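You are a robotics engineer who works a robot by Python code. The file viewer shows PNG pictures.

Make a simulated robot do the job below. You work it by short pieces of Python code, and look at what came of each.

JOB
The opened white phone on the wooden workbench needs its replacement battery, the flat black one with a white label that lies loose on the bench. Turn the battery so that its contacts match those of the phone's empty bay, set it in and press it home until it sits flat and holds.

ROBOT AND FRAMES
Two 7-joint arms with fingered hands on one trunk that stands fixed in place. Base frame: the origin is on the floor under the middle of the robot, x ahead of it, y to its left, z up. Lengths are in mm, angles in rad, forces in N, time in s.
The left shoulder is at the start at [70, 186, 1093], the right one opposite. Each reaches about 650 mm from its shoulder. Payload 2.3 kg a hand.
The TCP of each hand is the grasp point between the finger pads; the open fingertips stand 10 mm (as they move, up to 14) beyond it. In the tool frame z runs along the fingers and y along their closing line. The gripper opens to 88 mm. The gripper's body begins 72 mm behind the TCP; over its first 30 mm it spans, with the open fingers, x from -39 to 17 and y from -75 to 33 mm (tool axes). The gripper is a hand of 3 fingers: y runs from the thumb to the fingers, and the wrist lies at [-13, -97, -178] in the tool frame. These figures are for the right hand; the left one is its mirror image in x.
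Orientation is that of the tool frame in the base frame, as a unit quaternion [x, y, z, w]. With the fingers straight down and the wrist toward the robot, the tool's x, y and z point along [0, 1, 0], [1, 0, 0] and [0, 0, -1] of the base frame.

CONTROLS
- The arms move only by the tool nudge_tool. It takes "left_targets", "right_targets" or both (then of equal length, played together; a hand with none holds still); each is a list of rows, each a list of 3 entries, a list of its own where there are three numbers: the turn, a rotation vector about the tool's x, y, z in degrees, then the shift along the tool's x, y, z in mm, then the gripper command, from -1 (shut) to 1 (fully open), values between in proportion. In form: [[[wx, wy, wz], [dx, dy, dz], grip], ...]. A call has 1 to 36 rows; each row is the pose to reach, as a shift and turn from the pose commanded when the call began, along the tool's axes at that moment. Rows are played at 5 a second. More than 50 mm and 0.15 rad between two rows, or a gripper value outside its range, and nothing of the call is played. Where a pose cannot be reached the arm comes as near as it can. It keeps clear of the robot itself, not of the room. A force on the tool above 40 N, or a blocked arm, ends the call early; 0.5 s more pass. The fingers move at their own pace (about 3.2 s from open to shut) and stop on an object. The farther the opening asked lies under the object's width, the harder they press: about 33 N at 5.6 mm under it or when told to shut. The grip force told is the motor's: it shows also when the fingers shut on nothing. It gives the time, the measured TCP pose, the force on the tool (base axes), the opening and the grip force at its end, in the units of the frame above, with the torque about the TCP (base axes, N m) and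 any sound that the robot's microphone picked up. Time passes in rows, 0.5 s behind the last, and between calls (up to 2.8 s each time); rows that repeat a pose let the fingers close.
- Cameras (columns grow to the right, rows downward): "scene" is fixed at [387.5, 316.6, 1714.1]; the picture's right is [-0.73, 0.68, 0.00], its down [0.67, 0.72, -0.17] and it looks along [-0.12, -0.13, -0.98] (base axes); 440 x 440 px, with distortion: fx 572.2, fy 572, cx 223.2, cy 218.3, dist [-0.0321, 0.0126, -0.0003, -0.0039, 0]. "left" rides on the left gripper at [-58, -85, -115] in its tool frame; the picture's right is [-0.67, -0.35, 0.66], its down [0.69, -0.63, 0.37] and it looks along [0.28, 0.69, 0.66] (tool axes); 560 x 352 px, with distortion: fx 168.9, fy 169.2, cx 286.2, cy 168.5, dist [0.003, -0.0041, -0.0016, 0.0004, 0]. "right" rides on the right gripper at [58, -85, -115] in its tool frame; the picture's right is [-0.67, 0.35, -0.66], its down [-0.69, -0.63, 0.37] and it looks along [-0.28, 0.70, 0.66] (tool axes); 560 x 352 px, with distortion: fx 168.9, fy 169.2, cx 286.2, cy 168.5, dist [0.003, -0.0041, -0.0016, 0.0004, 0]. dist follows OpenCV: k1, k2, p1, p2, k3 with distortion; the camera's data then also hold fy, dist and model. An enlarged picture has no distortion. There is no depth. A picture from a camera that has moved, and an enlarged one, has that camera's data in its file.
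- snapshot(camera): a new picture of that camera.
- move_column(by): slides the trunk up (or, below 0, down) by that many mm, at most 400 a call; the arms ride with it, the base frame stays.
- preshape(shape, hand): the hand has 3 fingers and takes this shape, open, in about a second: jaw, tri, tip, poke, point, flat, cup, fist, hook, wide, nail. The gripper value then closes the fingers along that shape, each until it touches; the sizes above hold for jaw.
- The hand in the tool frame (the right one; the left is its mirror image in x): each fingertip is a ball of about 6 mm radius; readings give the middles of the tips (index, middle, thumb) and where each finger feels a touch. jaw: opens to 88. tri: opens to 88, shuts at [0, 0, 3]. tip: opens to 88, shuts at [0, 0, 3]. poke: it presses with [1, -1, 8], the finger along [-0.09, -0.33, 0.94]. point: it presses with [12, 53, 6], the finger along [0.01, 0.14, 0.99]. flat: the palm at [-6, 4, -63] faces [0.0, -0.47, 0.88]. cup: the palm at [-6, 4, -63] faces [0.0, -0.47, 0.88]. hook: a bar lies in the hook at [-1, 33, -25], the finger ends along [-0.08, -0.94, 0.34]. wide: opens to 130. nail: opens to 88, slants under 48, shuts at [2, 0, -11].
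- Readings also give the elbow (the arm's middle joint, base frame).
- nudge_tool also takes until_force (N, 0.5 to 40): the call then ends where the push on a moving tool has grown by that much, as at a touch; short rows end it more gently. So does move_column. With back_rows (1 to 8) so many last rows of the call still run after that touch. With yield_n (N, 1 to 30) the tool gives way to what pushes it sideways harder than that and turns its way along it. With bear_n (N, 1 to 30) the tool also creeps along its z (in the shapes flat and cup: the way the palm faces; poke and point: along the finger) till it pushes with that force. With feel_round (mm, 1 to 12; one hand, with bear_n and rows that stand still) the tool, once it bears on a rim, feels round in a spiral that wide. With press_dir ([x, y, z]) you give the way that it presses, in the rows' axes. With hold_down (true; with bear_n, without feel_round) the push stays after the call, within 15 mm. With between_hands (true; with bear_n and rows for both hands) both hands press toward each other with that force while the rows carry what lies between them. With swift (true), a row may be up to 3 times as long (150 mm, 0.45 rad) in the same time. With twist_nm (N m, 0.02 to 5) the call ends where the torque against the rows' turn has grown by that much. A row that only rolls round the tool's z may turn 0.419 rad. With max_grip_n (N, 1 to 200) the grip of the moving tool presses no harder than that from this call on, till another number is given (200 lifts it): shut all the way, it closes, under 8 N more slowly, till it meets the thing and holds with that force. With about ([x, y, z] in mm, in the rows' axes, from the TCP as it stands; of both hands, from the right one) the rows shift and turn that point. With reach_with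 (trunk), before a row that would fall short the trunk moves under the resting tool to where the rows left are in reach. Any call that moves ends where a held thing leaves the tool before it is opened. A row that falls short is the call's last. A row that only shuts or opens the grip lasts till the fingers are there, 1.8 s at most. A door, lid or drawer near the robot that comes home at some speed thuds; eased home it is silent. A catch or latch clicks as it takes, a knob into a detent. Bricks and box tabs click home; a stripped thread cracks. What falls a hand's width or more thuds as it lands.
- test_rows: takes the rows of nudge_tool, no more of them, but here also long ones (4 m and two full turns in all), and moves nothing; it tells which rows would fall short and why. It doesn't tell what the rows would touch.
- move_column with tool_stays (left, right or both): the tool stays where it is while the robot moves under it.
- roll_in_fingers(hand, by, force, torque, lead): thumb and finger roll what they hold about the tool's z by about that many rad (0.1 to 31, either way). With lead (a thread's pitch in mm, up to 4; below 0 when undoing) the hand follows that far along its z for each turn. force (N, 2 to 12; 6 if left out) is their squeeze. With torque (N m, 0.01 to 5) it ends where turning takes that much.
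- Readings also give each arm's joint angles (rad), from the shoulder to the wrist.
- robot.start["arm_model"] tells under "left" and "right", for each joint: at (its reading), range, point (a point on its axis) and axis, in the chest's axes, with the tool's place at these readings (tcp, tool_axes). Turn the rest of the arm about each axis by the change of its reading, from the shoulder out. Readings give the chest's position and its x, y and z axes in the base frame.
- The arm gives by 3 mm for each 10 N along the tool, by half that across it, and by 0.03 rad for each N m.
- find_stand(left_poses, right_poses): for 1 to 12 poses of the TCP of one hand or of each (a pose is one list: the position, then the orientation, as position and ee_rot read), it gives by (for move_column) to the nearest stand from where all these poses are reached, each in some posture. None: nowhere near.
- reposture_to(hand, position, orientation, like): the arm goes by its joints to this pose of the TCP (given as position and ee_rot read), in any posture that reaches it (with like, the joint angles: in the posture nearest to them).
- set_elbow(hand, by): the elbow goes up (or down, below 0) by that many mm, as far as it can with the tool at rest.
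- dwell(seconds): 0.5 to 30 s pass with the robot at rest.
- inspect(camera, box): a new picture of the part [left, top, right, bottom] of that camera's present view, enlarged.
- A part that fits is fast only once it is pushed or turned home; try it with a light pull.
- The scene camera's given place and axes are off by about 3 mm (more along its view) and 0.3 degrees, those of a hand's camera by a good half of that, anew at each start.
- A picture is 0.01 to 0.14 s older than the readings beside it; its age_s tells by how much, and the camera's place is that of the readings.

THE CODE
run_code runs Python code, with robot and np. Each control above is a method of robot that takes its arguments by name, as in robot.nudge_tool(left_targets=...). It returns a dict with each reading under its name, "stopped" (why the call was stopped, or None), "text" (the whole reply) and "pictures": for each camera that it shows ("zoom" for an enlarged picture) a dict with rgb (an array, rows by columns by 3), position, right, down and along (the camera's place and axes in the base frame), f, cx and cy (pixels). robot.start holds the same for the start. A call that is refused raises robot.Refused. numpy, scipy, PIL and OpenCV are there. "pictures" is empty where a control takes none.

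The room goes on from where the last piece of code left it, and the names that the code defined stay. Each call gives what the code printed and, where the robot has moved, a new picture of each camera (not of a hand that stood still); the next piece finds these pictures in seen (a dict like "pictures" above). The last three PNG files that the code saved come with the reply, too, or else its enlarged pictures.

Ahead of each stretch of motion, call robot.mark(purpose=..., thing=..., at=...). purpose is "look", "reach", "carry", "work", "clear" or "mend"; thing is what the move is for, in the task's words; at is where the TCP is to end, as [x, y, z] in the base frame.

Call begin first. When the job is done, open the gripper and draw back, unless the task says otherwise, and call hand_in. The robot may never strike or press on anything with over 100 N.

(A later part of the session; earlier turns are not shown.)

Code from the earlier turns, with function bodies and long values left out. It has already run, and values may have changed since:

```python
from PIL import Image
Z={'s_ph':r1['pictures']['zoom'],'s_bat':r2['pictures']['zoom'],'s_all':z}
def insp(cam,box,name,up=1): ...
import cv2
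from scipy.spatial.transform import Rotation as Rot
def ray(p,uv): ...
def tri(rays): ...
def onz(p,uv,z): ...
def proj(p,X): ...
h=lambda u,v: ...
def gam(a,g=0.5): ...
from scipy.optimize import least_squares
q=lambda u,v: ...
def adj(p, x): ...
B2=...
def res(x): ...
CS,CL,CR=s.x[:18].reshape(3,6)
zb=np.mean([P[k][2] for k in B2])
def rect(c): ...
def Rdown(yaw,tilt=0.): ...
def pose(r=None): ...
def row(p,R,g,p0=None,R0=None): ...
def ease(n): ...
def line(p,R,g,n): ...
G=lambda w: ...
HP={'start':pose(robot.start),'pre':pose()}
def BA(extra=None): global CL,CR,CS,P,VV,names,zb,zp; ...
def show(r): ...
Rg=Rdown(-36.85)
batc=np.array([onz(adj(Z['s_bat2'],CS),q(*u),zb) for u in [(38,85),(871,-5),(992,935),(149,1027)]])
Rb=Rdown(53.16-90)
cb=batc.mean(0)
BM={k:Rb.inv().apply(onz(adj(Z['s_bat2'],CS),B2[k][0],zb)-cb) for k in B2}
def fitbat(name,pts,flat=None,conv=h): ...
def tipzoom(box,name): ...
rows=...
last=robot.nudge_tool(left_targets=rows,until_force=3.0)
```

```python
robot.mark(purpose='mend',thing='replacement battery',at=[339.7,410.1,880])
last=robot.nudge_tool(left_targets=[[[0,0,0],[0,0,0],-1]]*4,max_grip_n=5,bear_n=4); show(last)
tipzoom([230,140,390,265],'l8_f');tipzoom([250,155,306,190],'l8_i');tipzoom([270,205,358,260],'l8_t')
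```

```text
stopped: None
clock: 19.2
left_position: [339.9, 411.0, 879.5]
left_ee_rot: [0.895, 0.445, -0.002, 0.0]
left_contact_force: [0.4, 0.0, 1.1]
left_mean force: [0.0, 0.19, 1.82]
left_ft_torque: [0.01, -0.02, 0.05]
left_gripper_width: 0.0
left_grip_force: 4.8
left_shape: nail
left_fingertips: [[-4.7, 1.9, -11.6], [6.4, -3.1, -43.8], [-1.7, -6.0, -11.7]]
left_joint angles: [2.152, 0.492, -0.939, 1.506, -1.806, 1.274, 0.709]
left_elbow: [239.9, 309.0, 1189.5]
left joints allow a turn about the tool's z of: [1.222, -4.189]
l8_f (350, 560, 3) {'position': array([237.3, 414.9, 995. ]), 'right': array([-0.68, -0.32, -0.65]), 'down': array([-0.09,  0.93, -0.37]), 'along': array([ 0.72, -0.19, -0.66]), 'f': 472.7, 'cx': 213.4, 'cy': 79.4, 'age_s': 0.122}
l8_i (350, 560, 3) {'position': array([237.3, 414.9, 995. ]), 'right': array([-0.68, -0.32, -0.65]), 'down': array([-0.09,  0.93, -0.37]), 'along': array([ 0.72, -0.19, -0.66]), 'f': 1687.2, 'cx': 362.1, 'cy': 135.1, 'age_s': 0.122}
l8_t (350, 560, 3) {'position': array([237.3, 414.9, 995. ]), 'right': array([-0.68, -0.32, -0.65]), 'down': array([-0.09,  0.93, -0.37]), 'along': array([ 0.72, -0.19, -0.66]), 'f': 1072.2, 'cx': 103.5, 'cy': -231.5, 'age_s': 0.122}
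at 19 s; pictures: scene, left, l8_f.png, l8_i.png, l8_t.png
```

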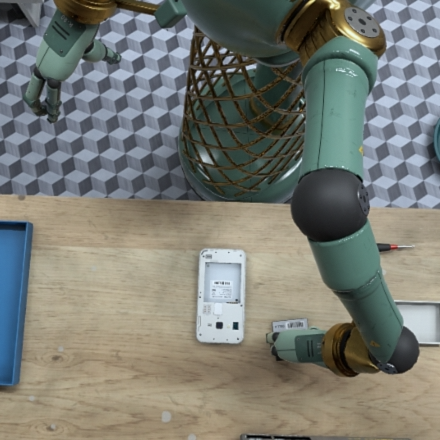

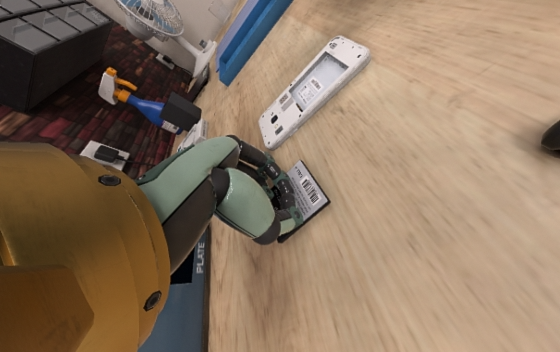

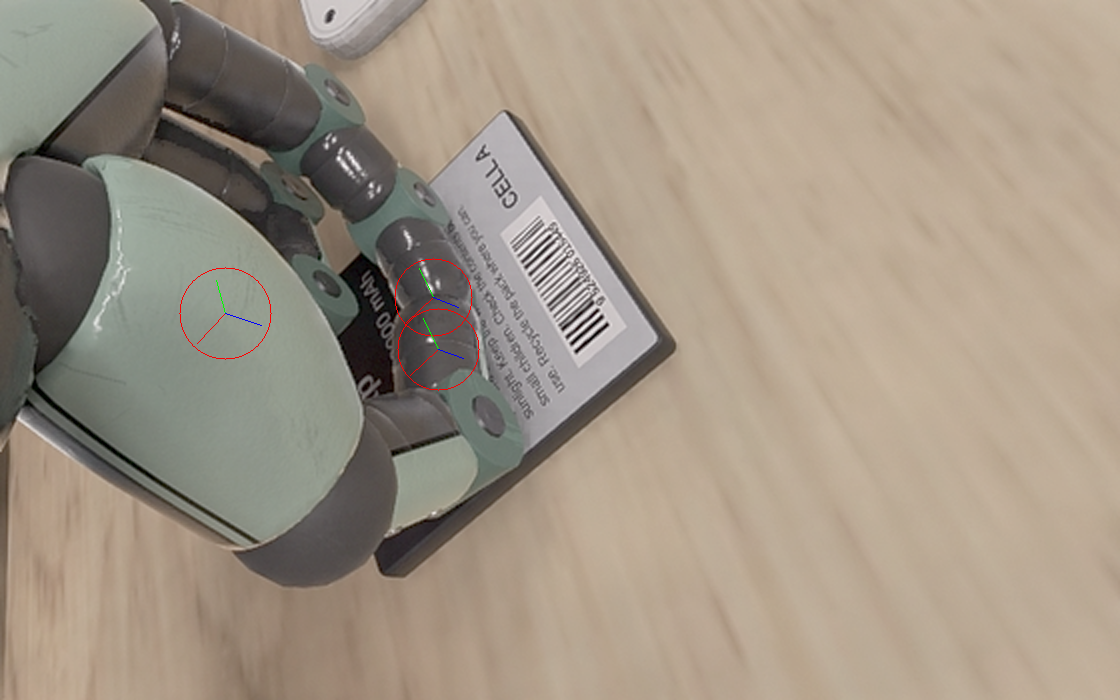

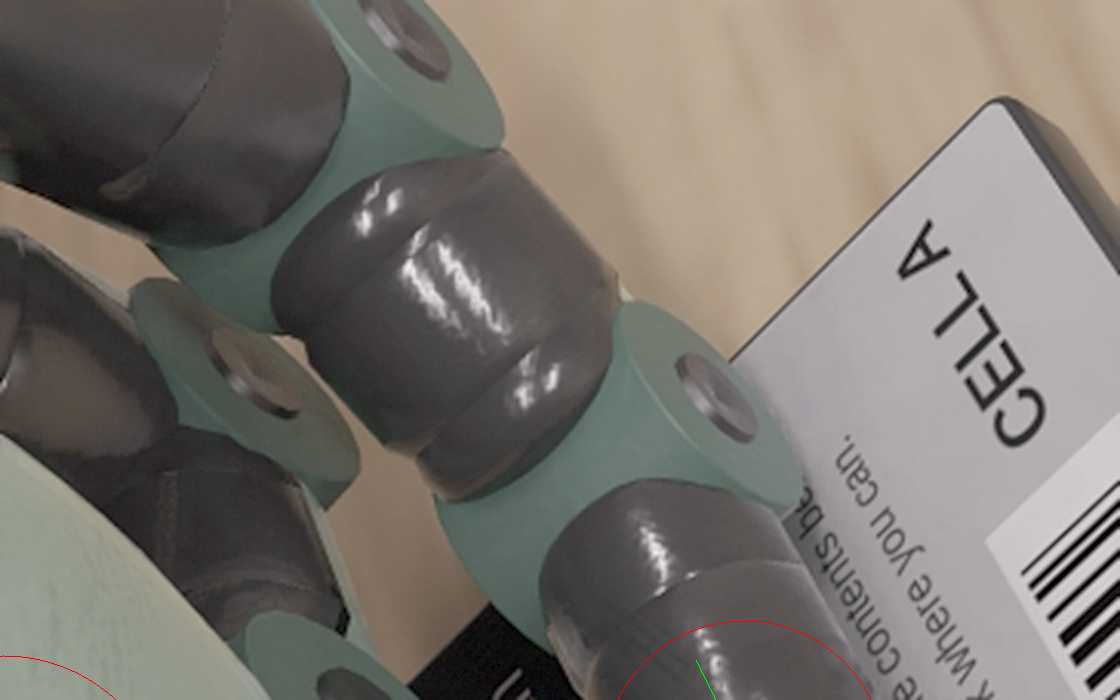

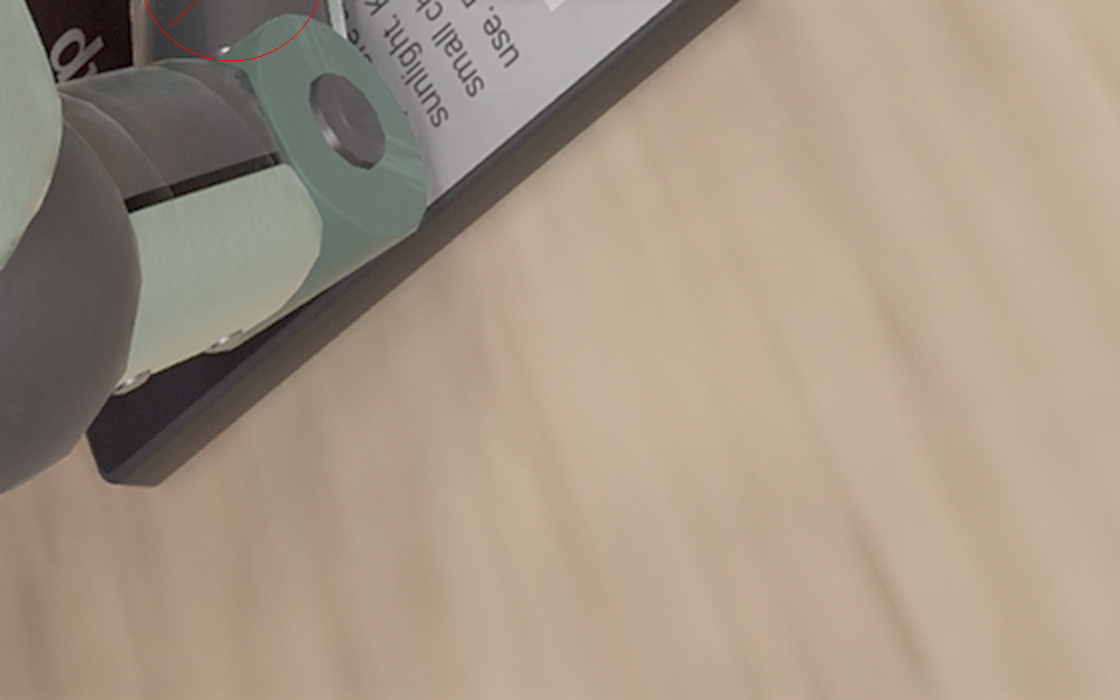

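```python
# camera-in-tool from the start picture
p0,R0=HP['start']; S0=robot.start['pictures']['left']
camT={k:R0.inv().apply(S0[k]) for k in ('right','down','along')}; camT['position']=R0.inv().apply(S0['position']-p0); print(camT)
def intool(name):
    o=dict(Z[name]); o.update(camT); return adj(o,CL)
def onx(p,uv,x):
    o,d=ray(p,uv); return o+d*(x-o[0])/d[0]
for nm,pin,tip,x,w in [('l3_f',(413,130),(477,283),-4.7,6.3),('l4_bat',(367,200),(408,295),-4.7,6.3),('l6_i',(428,181),(530,458),0,6.3),('l3_t',(562,340),(630,395),0,7.3),('l6_t',(498,402),(455,228),0,7.3)]:
    p=intool(nm); a=onx(p,h(*pin),x-w); b=onx(p,h(*tip),x); print(nm,a,b,'len',np.linalg.norm((b-a)[1:]),'slant',np.degrees(np.arctan2(-(b[1]-a[1])*np.sign(b[1]),b[2]-a[2])))
pl=adj(Z['l8_t'],CL); X=onz(pl,h(103,481),zb)
for t in (4,4.5,5,5.5): print(t,proj(pl,X-[0,0,t])*2+.5)
Image.fromarray(gam(Z['l4_bat']['rgb'][80:220,110:280],.6)).resize((1020,840),Image.BICUBIC).save('x.png')
tipzoom([266,222,306,247],'l8_c')
```

```text
{'right': array([-0.67, -0.35,  0.65]), 'down': array([ 0.69, -0.63,  0.37]), 'along': array([0.28, 0.69, 0.66]), 'position': array([ -55.93,  -84.76, -115.46])}
l3_f [-11.    39.29 -11.76] [-4.7  35.4  -0.59] len 11.828069127061285 slant 19.183579638762488
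l4_bat [-11.    32.92 -10.69] [-4.7  25.06  0.27] len 13.484931899703948 slant 35.634903848995556
l6_i [ -6.3   40.94 -18.06] [ 0.   31.42 -9.18] len 13.02084524420801 slant 47.009783862937816
l3_t [ -7.3  -41.47 -18.1 ] [  0.   -37.77   0.59] len 19.05589003083259 slant 11.188477666738212
l6_t [ -7.3  -50.22 -26.18] [  0.   -34.56  -8.85] len 23.357338209008606 slant 42.09251878777629
4 [144.7  485.51]
4.5 [149.8  486.06]
5 [154.88 486.61]
5.5 [159.93 487.16]
l8_c (350, 560, 3) {'position': array([237.3, 414.9, 995. ]), 'right': array([-0.68, -0.32, -0.65]), 'down': array([-0.09,  0.93, -0.37]), 'along': array([ 0.72, -0.19, -0.66]), 'f': 2323.8, 'cx': 283.1, 'cy': -733.2, 'age_s': 0.122}
at 19 s; pictures: x.png, l8_c.png
```

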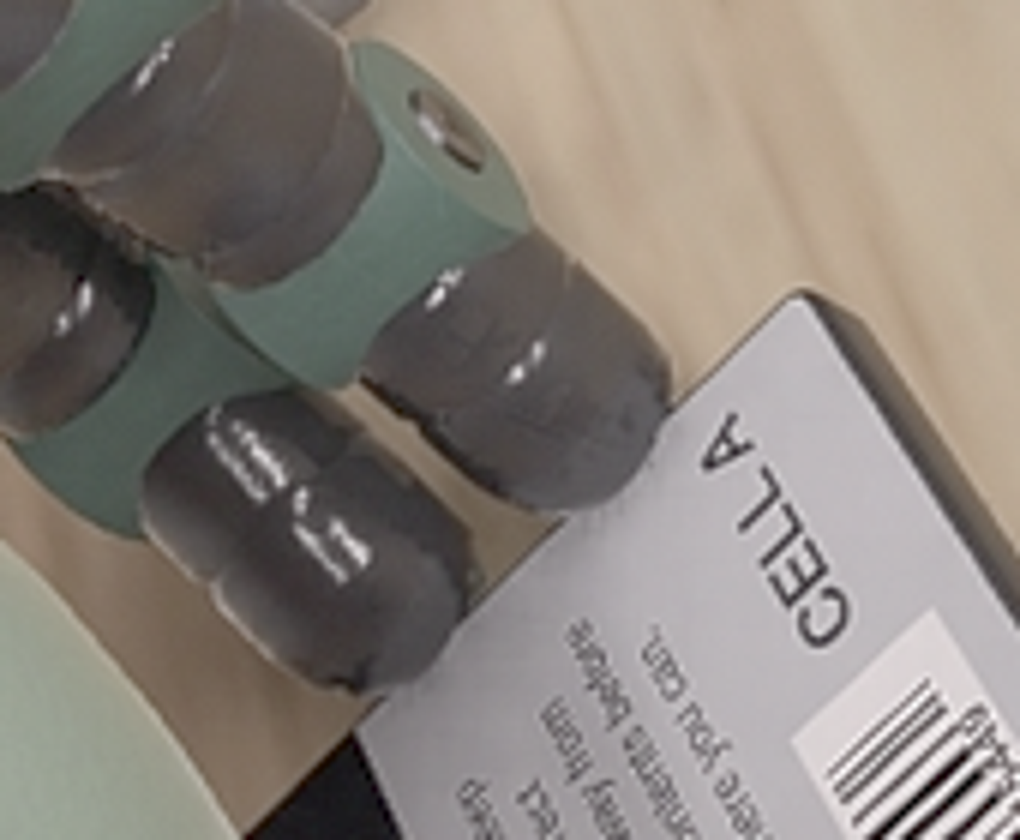

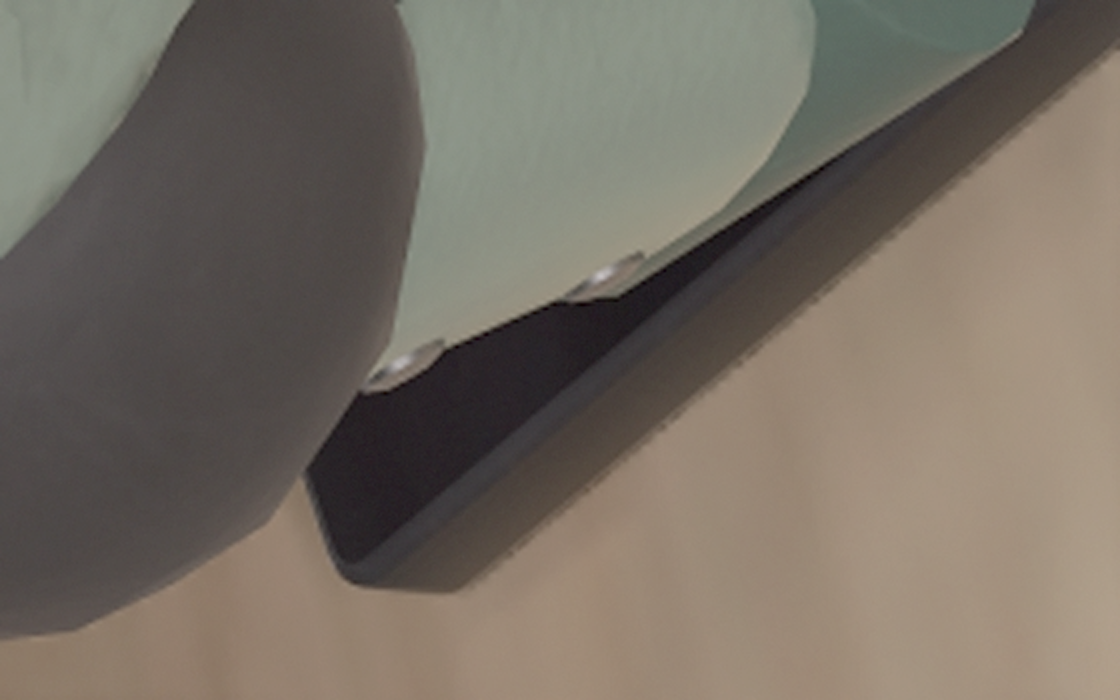

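```python
camT['position']=np.array([-58.,-85,-115])
robot.mark(purpose='mend',thing='replacement battery',at=[340,410,897])
last=robot.nudge_tool(left_targets=[[[0,0,0],[0,0,-d],g] for d,g in ((3,-1),(10,-.8),(17,-.6),(20,-.4))])
last=robot.preshape(shape='tip',hand='left')
last=robot.nudge_tool(left_targets=[[[0,0,0],[0,0,d],G(55)] for d in (.5,1,1.5,2,2.5)],max_grip_n=8); show(last)
tipzoom([230,140,390,265],'l9_f');tipzoom([256,155,312,190],'l9_i');tipzoom([270,205,358,260],'l9_t')
```

```text
stopped: None
clock: 23.5
left_position: [339.7, 410.9, 895.3]
left_ee_rot: [0.895, 0.445, -0.002, 0.0]
left_contact_force: [0.2, -0.4, -0.1]
left_ft_torque: [0.01, 0.0, -0.01]
left_gripper_width: 56.1
left_grip_force: 0.0
left_shape: tip
left_fingertips: [[0.4, 33.2, 3.9], [7.0, -3.0, -38.7], [-0.2, -34.4, 3.1]]
left_joint angles: [2.196, 0.463, -0.983, 1.518, -1.827, 1.306, 0.737]
left_elbow: [237.5, 305.5, 1198.8]
left joints allow a turn about the tool's z of: [1.222, -4.189]
l9_f (350, 560, 3) {'position': array([ 235. ,  416.8, 1012.1]), 'right': array([-0.68, -0.33, -0.65]), 'down': array([-0.09,  0.93, -0.37]), 'along': array([ 0.72, -0.19, -0.66]), 'f': 472.7, 'cx': 213.4, 'cy': 79.4, 'age_s': 0.123}
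l9_i (350, 560, 3) {'position': array([ 235. ,  416.8, 1012.1]), 'right': array([-0.68, -0.33, -0.65]), 'down': array([-0.09,  0.93, -0.37]), 'along': array([ 0.72, -0.19, -0.66]), 'f': 1687.2, 'cx': 302.1, 'cy': 135.1, 'age_s': 0.123}
l9_t (350, 560, 3) {'position': array([ 235. ,  416.8, 1012.1]), 'right': array([-0.68, -0.33, -0.65]), 'down': array([-0.09,  0.93, -0.37]), 'along': array([ 0.72, -0.19, -0.66]), 'f': 1072.2, 'cx': 103.5, 'cy': -231.5, 'age_s': 0.123}
at 24 s; pictures: scene, left, l9_f.png, l9_i.png, l9_t.png
```

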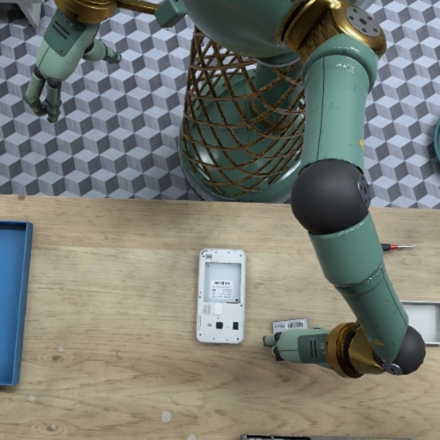

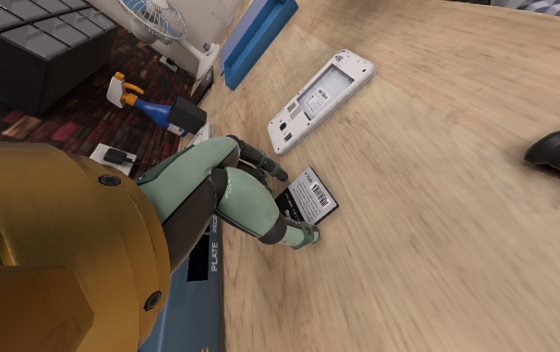

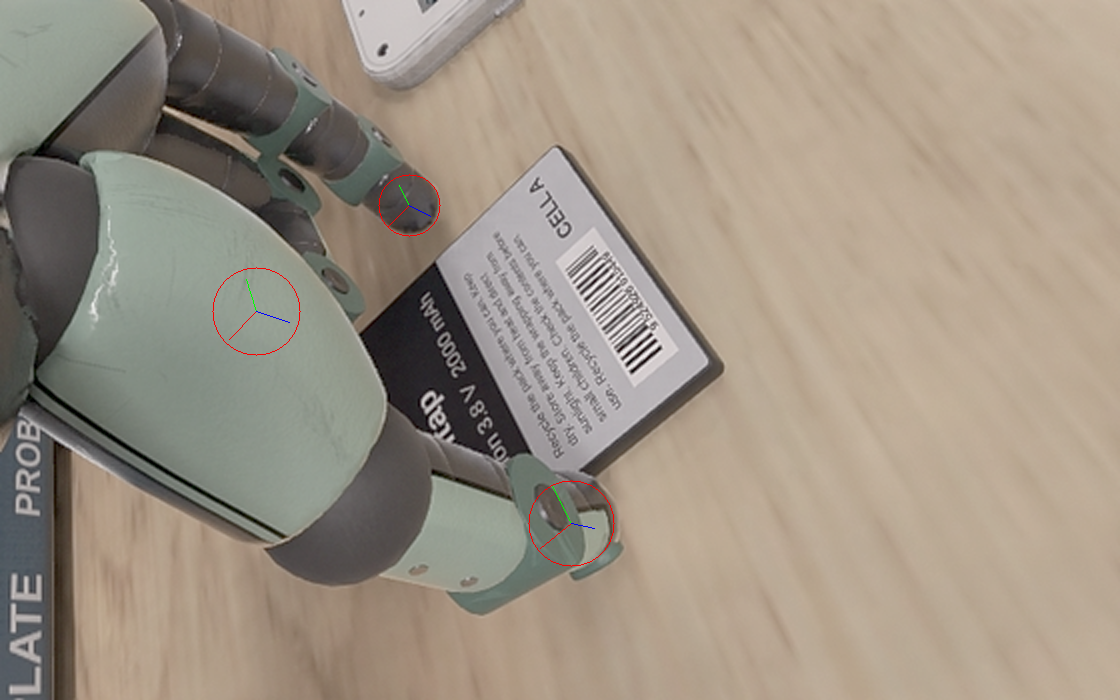

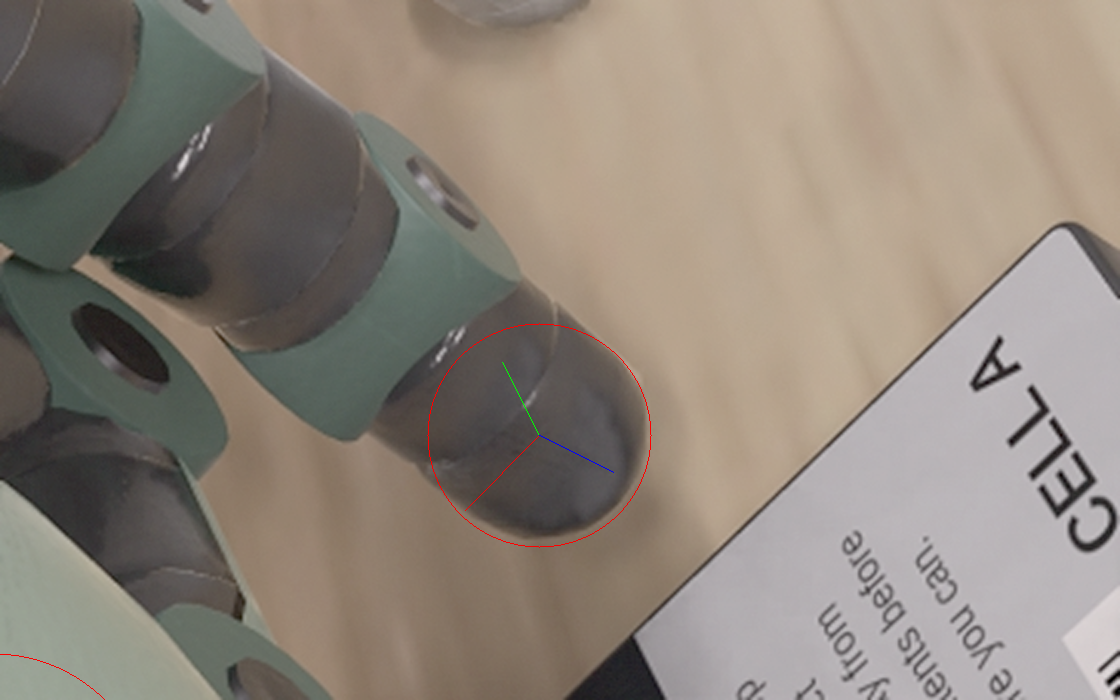

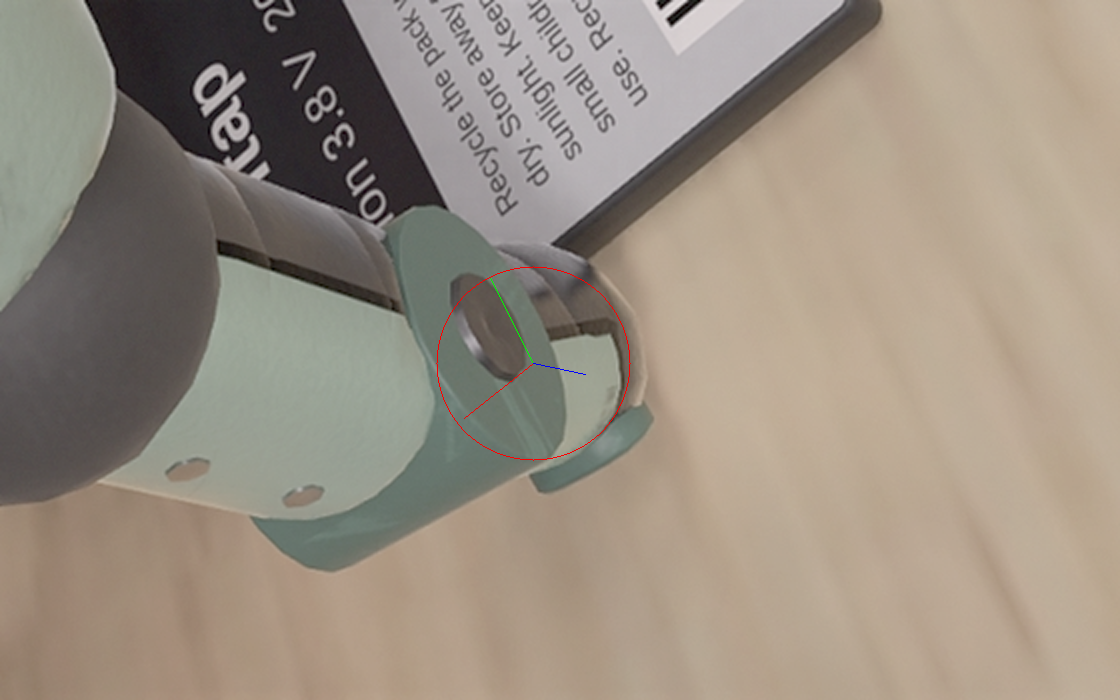

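```python
def batT(name,pts,level=False):
    pl=intool(name)
    def mk(x): return x[:3],Rot.from_rotvec(np.radians(x[3:]))
    def f(x):
        c,R=mk(x); return np.concatenate([proj(pl,c+R.apply(BM[k]))-h(*u) for k,u in pts.items()]+([x[3:5]*10] if level else []))
    s=least_squares(f,np.r_[0,0,6.,0,0,0]); print('battery in tool',s.x,'rms',np.sqrt(np.mean(s.fun**2))); return s.x
batT('l3_bat',dict(lab_R=(340,403),bc1=(531,361),bc2=(633,523),bc3=(577,570),bc4=(485,404)),True)
x=batT('l9_f',dict(lab_R=(436,263),bc1=(592,227),bc2=(677,350),bc3=(635,387),bc4=(556,260)),True)
assert abs(x[0])<3 and abs(x[1])<3
robot.mark(purpose='mend',thing='replacement battery',at=[340,410,888.5])
rows=[[[0,0,0],[0,0,d],G(55)] for d in [2,4]+list(np.arange(5,14,0.9))]
last=robot.nudge_tool(left_targets=rows,until_force=10); show(last)
tipzoom([230,140,390,265],'l10_f')
```

```text
battery in tool [ 9.34 -0.05  6.61  0.   -0.01 -0.33] rms 0.3877257977083201
battery in tool [ 0.26  2.41 13.36  0.   -0.01  0.03] rms 0.504324787584293
stopped: stopped in row 10 (left hand): the force on the tool changed by as much as was asked; the commanded pose now lies on the row's line, as far along as the tool got
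clock: 26.1
left_position: [340.3, 410.9, 888.6]
left_ee_rot: [0.895, 0.445, -0.002, 0.001]
left_contact_force: [-1.6, 0.4, 2.5]
left_ft_torque: [-0.07, -0.07, -0.03]
left_gripper_width: 56.7
left_grip_force: 0.0
left_shape: tip
left_fingertips: [[0.2, 33.0, 2.3], [7.0, -3.0, -38.7], [0.0, -34.0, 2.6]]
left_touch: [[-3.1, 35.6, 10.4], -, -]
left_joint angles: [2.175, 0.476, -0.965, 1.504, -1.819, 1.299, 0.73]
left_elbow: [238.9, 309.3, 1191.8]
left joints allow a turn about the tool's z of: [1.222, -4.189]
stopped in row 10 (left hand): the force on the tool changed by as much as was asked; the commanded pose now lies on the row's line, as far along as the tool got
l10_f (350, 560, 3) {'position': array([ 237.7,  415. , 1004.8]), 'right': array([-0.68, -0.33, -0.65]), 'down': array([-0.09,  0.93, -0.37]), 'along': array([ 0.72, -0.19, -0.66]), 'f': 472.7, 'cx': 213.4, 'cy': 79.4, 'age_s': 0.128}
at 26 s; pictures: scene, left, l10_f.png
```

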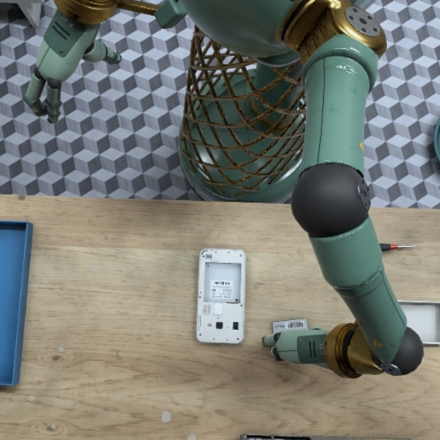

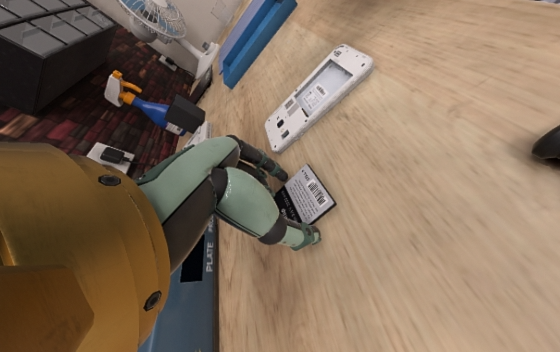

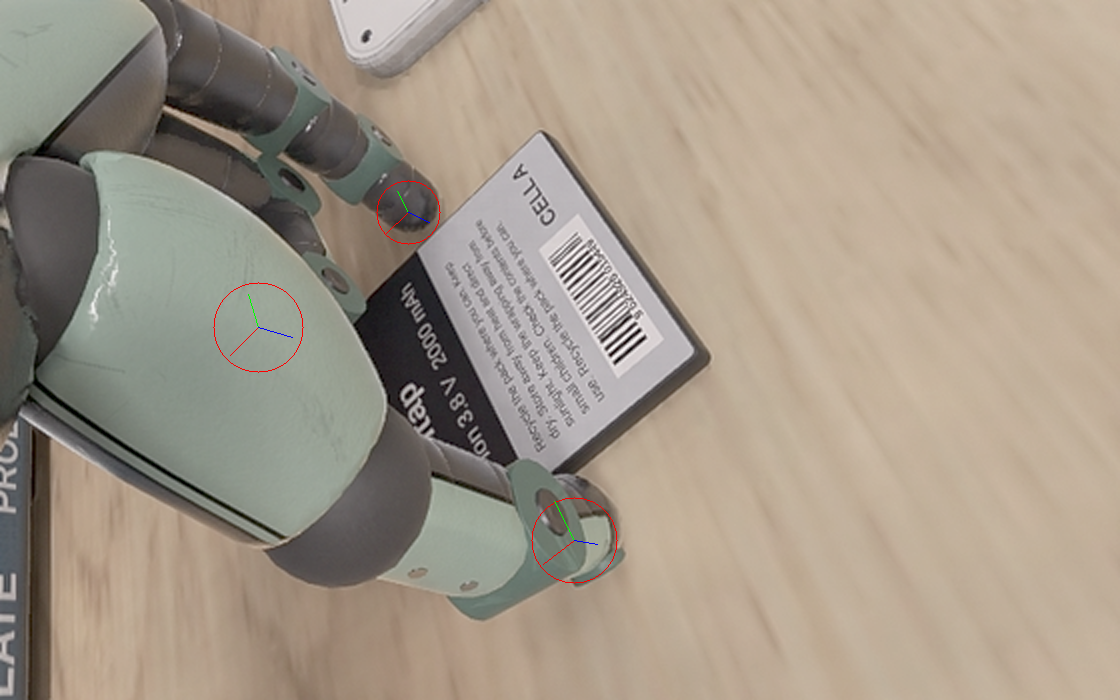

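```python
batT('l10_f',dict(lab_R=(417,250),bc1=(576,213),bc2=(663,340),bc3=(619,379),bc4=(540,247)),True)
robot.mark(purpose='mend',thing='replacement battery',at=[340.3,410.9,887.5])
rows=[[[0,0,0],[0,.5,d],G(w)] for d,w in [(0.5,51.5),(2,51.5),(3.3,51.5),(3.5,51.5),(3.6,45),(3.6,45),(3.6,45),(3.6,45)]]
last=robot.nudge_tool(left_targets=rows,max_grip_n=4.5); show(last)
tipzoom([230,140,390,265],'l11_f');tipzoom([256,155,312,190],'l11_i');tipzoom([270,205,358,260],'l11_t')
```

```text
battery in tool [-1.01  1.18  5.82 -0.   -0.01  0.43] rms 0.5799441784489607
stopped: None
clock: 28.1
left_position: [341.7, 409.3, 889.3]
left_ee_rot: [0.895, 0.445, -0.001, 0.0]
left_contact_force: [-0.9, 0.4, 11.6]
left_mean force: [-0.09, 0.22, 11.35]
left_ft_torque: [-0.06, 0.02, 0.02]
left_gripper_width: 47.6
left_grip_force: 4.2
left_shape: tip
left_fingertips: [[-0.4, 29.8, 3.2], [7.0, -2.9, -45.4], [-0.8, -30.2, 3.1]]
left_touch: [[-2.0, 31.7, 8.6], -, [-3.0, -32.0, 9.2]]
left_joint angles: [2.164, 0.48, -0.96, 1.492, -1.815, 1.297, 0.737]
left_elbow: [236.6, 309.3, 1190.6]
left joints allow a turn about the tool's z of: [1.222, -4.189]
l11_f (350, 560, 3) {'position': array([ 237.4,  416.5, 1005.5]), 'right': array([-0.68, -0.33, -0.65]), 'down': array([-0.09,  0.93, -0.37]), 'along': array([ 0.73, -0.19, -0.66]), 'f': 472.7, 'cx': 213.4, 'cy': 79.4, 'age_s': 0.101}
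l11_i (350, 560, 3) {'position': array([ 237.4,  416.5, 1005.5]), 'right': array([-0.68, -0.33, -0.65]), 'down': array([-0.09,  0.93, -0.37]), 'along': array([ 0.73, -0.19, -0.66]), 'f': 1687.2, 'cx': 302.1, 'cy': 135.1, 'age_s': 0.101}
l11_t (350, 560, 3) {'position': array([ 237.4,  416.5, 1005.5]), 'right': array([-0.68, -0.33, -0.65]), 'down': array([-0.09,  0.93, -0.37]), 'along': array([ 0.73, -0.19, -0.66]), 'f': 1072.2, 'cx': 103.5, 'cy': -231.5, 'age_s': 0.101}
at 28 s; pictures: scene, left, l11_f.png, l11_i.png, l11_t.png
```

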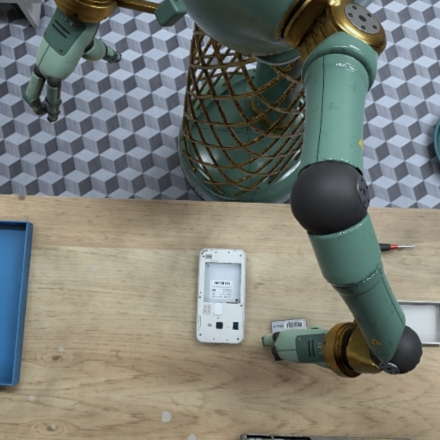

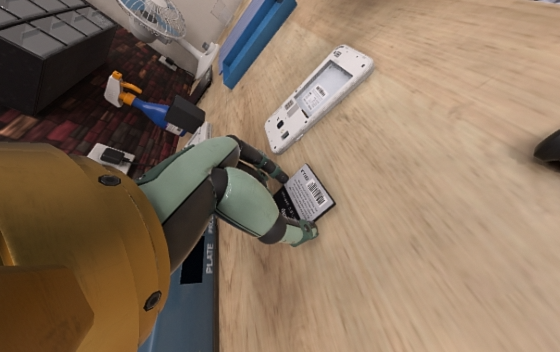

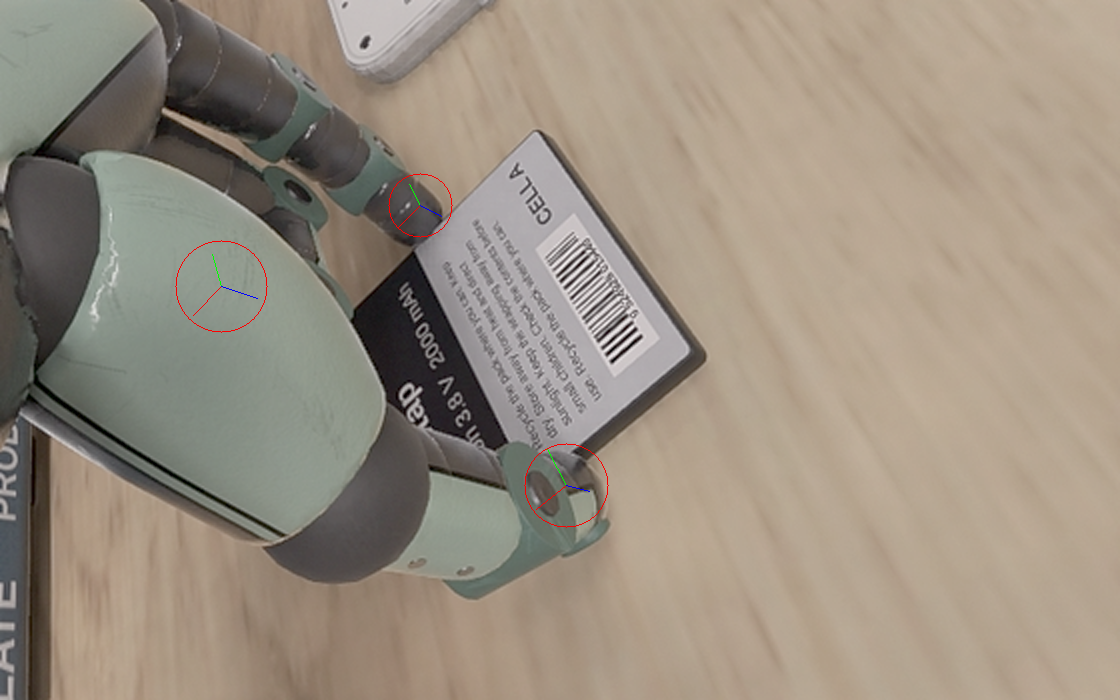

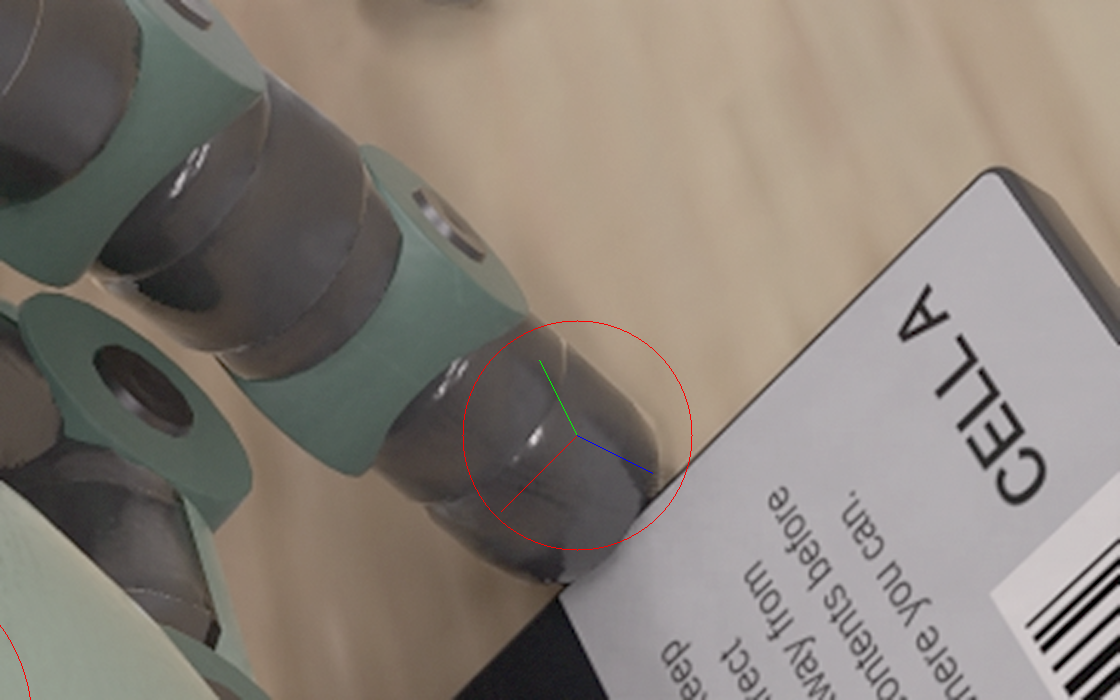

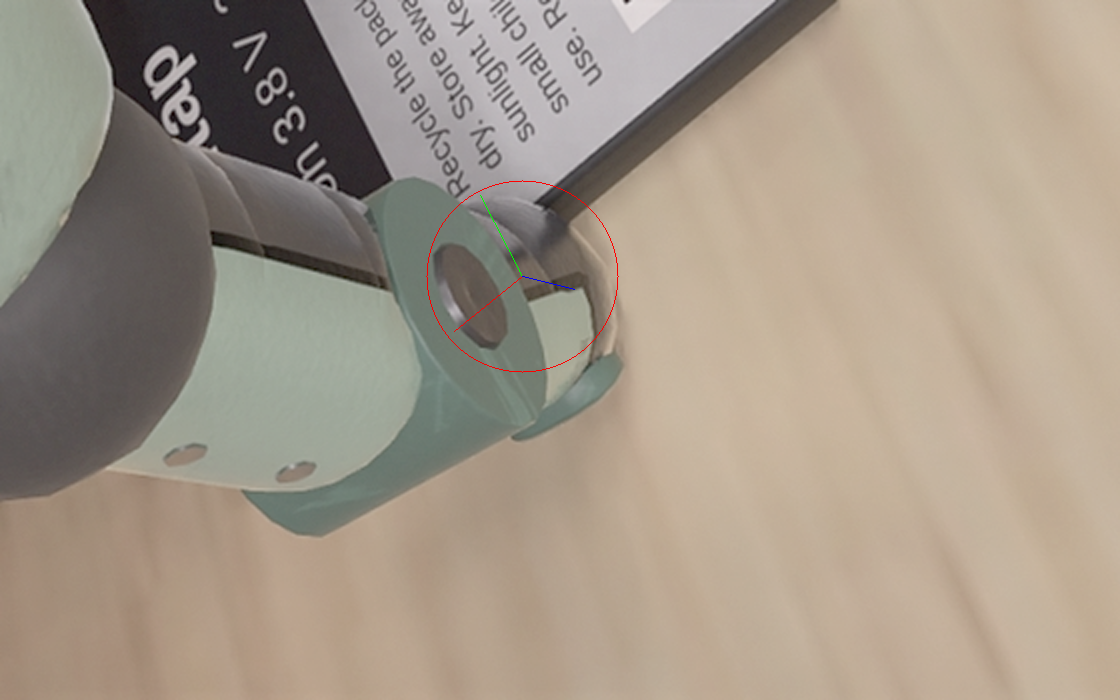

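```python
batT('l11_f',dict(lab_R=(413,250),bc1=(573,212),bc2=(659,337),bc3=(616,377),bc4=(536,246)))
robot.mark(purpose='carry',thing='replacement battery',at=[340.5,410,903])
last=robot.nudge_tool(left_targets=[[[0,0,0],[0,0,-d],G(45)] for d in (2,4.5,8,13,17)]); show(last)
insp('left',[240,150,368,250],'l12_f',2);insp('left',[256,155,312,190],'l12_i',2);
```

```text
battery in tool [-0.6   1.76  6.16 -0.91 -1.23  0.12] rms 0.5235255045027959
stopped: stopped in row 5 (left hand): the held thing left the tool; the commanded pose is now the measured one
clock: 29.3
left_position: [340.6, 409.7, 903.1]
left_ee_rot: [0.895, 0.445, -0.001, 0.0]
left_contact_force: [0.5, 0.1, 0.3]
left_ft_torque: [0.02, -0.02, 0.01]
left_gripper_width: 41.5
left_grip_force: 0.1
left_shape: tip
left_fingertips: [[0.0, 26.7, 2.8], [6.5, -4.0, -41.0], [0.5, -28.1, 3.4]]
left_joint angles: [2.208, 0.449, -0.998, 1.518, -1.833, 1.318, 0.752]
left_elbow: [237.7, 303.4, 1202.1]
left joints allow a turn about the tool's z of: [1.222, -4.189]
stopped in row 5 (left hand): the held thing left the tool; the commanded pose is now the measured one
l12_f (350, 560, 3) {'position': array([ 239.2,  415.3, 1018.6]), 'right': array([-0.68, -0.32, -0.65]), 'down': array([-0.09,  0.93, -0.37]), 'along': array([ 0.72, -0.19, -0.66]), 'f': 591.2, 'cx': 217.5, 'cy': 64.3, 'age_s': 0.112}
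l12_i (350, 560, 3) {'position': array([ 239.2,  415.3, 1018.6]), 'right': array([-0.68, -0.32, -0.65]), 'down': array([-0.09,  0.93, -0.37]), 'along': array([ 0.72, -0.19, -0.66]), 'f': 1687.2, 'cx': 302.1, 'cy': 135.1, 'age_s': 0.112}
at 29 s; pictures: scene, left, l12_f.png, l12_i.png
```

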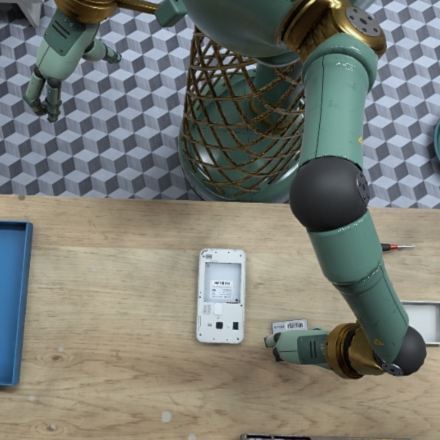

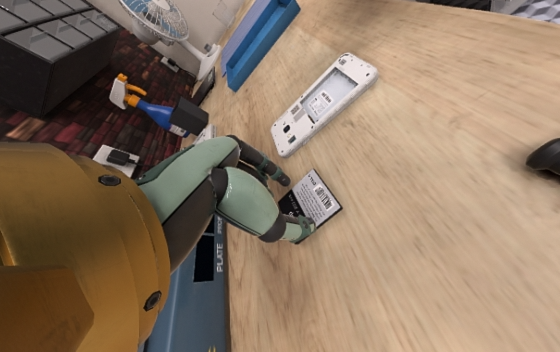

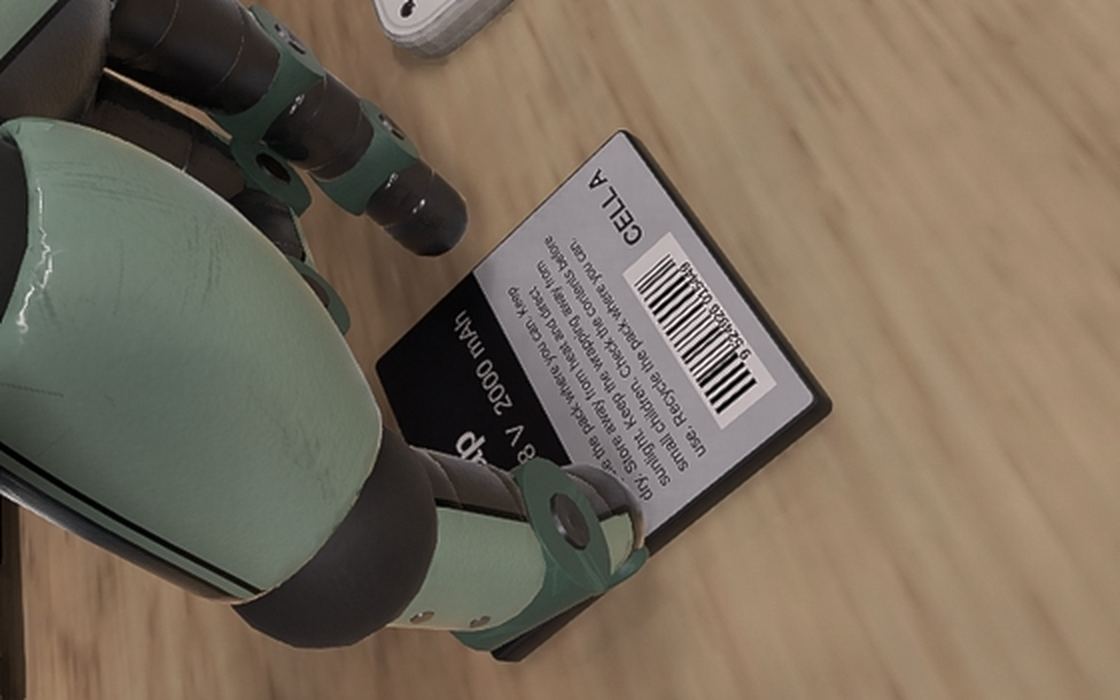

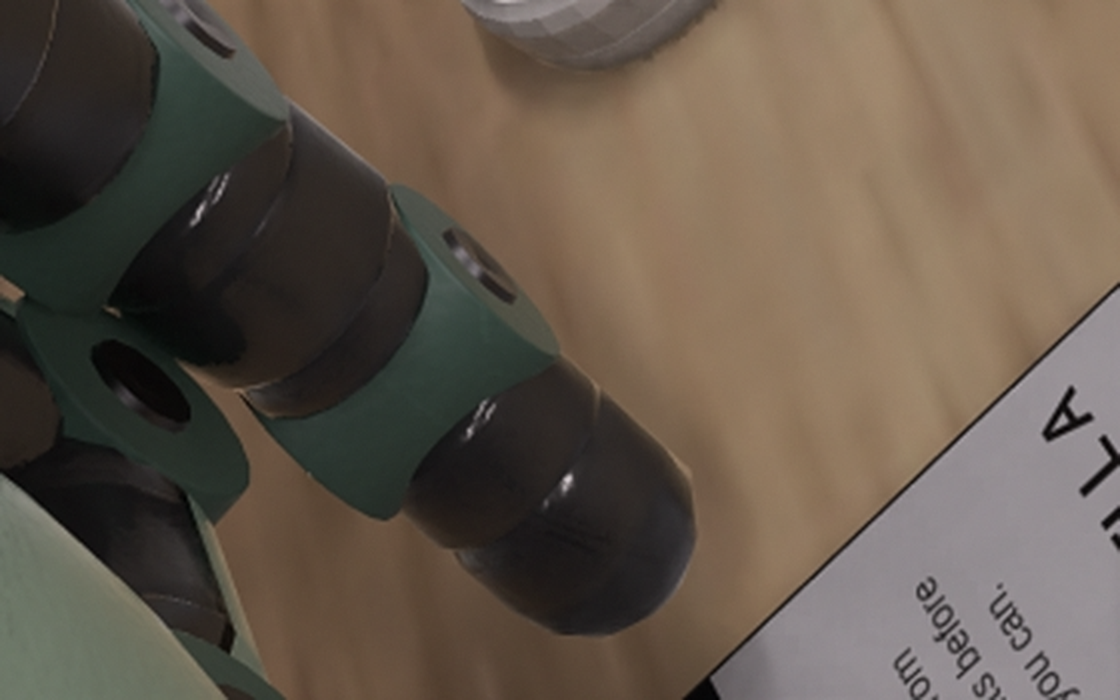

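```python
def tipzoom(box,name):
    p=robot.inspect(camera='left',box=box)['pictures']['zoom']; Z[name]=p; pl=intool(name)
    im=cv2.resize(gam(p['rgb'],.6),None,fx=2,fy=2,interpolation=cv2.INTER_CUBIC)
    I=lambda u:tuple(int(round(a)) for a in u)
    for t in last['left_fingertips'][::2]:
        X=np.array(t); u=proj(pl,X)*2+.5; r_=6*2*pl['f']/((X-pl['position'])@pl['along'])
        cv2.circle(im,I(u),int(r_),(255,0,0),1)
    Image.fromarray(im).save(name+'.png')
x=batT('l12_f',dict(lab_R=(472,272),bc1=(669,232),bc2=(776,383),bc3=(722,429),bc4=(622,273)),True)
assert abs(x[0])<4 and abs(x[1])<4
robot.mark(purpose='mend',thing='replacement battery',at=[340.5,409.7,877])
last=robot.preshape(shape='nail',hand='left')
last=robot.nudge_tool(left_targets=[[[0,0,x[5]*s_],[x[0]*s_,(x[1]-1.2)*s_,12*s_],G(48)] for s_ in ease(7)],max_grip_n=8); show(last)
tipzoom([230,140,390,265],'l13_f')
```

```text
battery in tool [ 0.11  1.41 18.89 -0.   -0.    0.11] rms 0.22235122351799277
stopped: None
clock: 33.5
left_position: [339.9, 410.2, 890.2]
left_ee_rot: [0.895, 0.445, -0.002, 0.0]
left_contact_force: [-0.1, 0.5, -0.3]
left_ft_torque: [-0.01, -0.02, 0.04]
left_gripper_width: 47.9
left_grip_force: 0.0
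left_shape: nail
left_fingertips: [[0.5, 30.3, -11.2], [7.1, -3.0, -38.6], [0.1, -31.2, -9.9]]
left_joint angles: [2.176, 0.466, -0.97, 1.513, -1.813, 1.299, 0.73]
left_elbow: [235.9, 305.4, 1194.9]
left joints allow a turn about the tool's z of: [1.222, -4.189]
at 33 s; pictures: scene, left, l13_f.png
```

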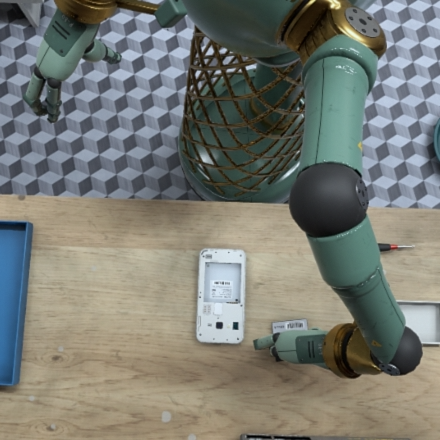

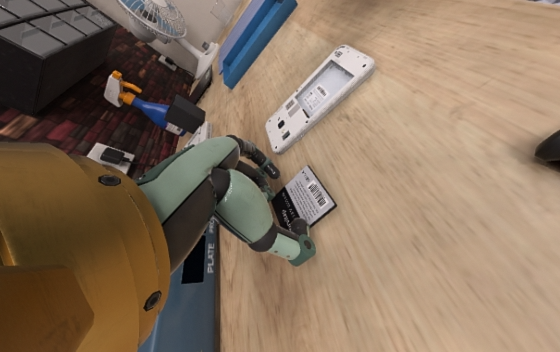

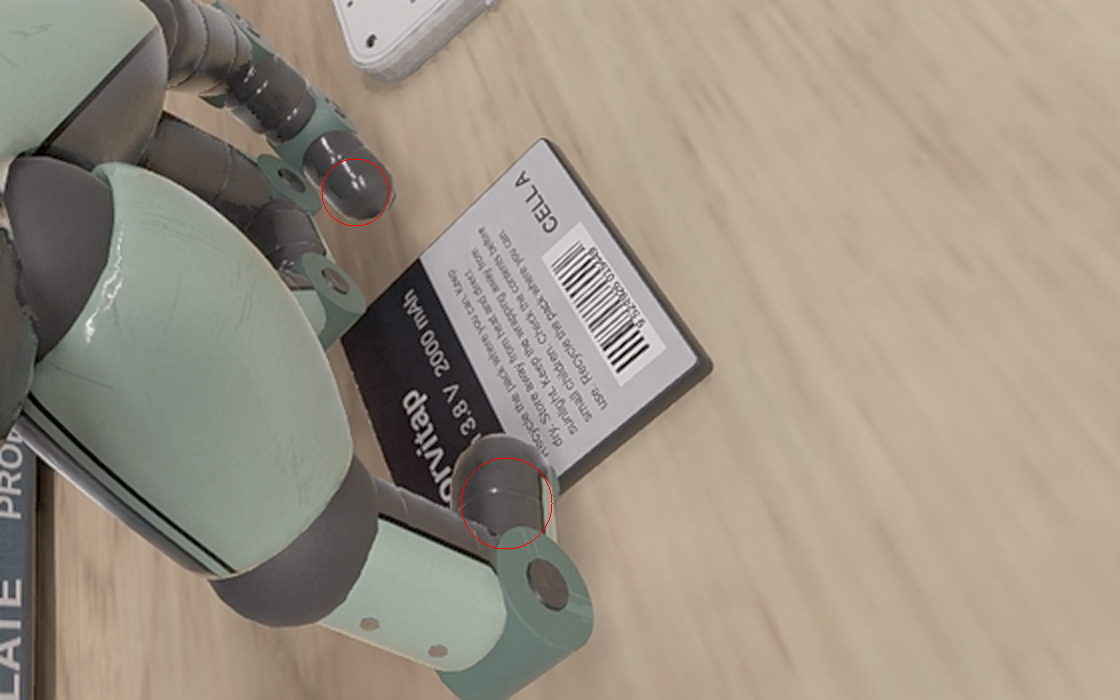

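```python
rows=[[[0,0,0],[0,0,d],G(48)] for d in [3,6.5,9,10.5]+list(np.arange(11.3,18,0.8))]
last=robot.nudge_tool(left_targets=rows,until_force=4.0); show(last)
tipzoom([230,140,390,265],'l14_f');tipzoom([250,150,306,185],'l14_i');tipzoom([270,205,358,260],'l14_t')
```

```text
stopped: stopped in row 12 (left hand): the force on the tool changed by as much as was asked; the commanded pose now lies on the row's line, as far along as the tool got
clock: 36.5
left_position: [340.8, 409.9, 876.2]
left_ee_rot: [0.895, 0.445, -0.002, -0.001]
left_contact_force: [-0.8, 0.3, 2.0]
left_ft_torque: [0.01, 0.04, -0.03]
left_gripper_width: 47.9
left_grip_force: 0.0
left_shape: nail
left_fingertips: [[0.5, 30.3, -11.2], [7.1, -3.0, -38.6], [0.1, -31.2, -9.9]]
left_touch: [-, -, [1.9, -27.0, -4.7]]
left_joint angles: [2.135, 0.489, -0.935, 1.499, -1.794, 1.276, 0.707]
left_elbow: [237.9, 309.8, 1185.7]
left joints allow a turn about the tool's z of: [1.222, -4.189]
stopped in row 12 (left hand): the force on the tool changed by as much as was asked; the commanded pose now lies on the row's line, as far along as the tool got
at 37 s; pictures: scene, left, l14_f.png, l14_i.png, l14_t.png
```

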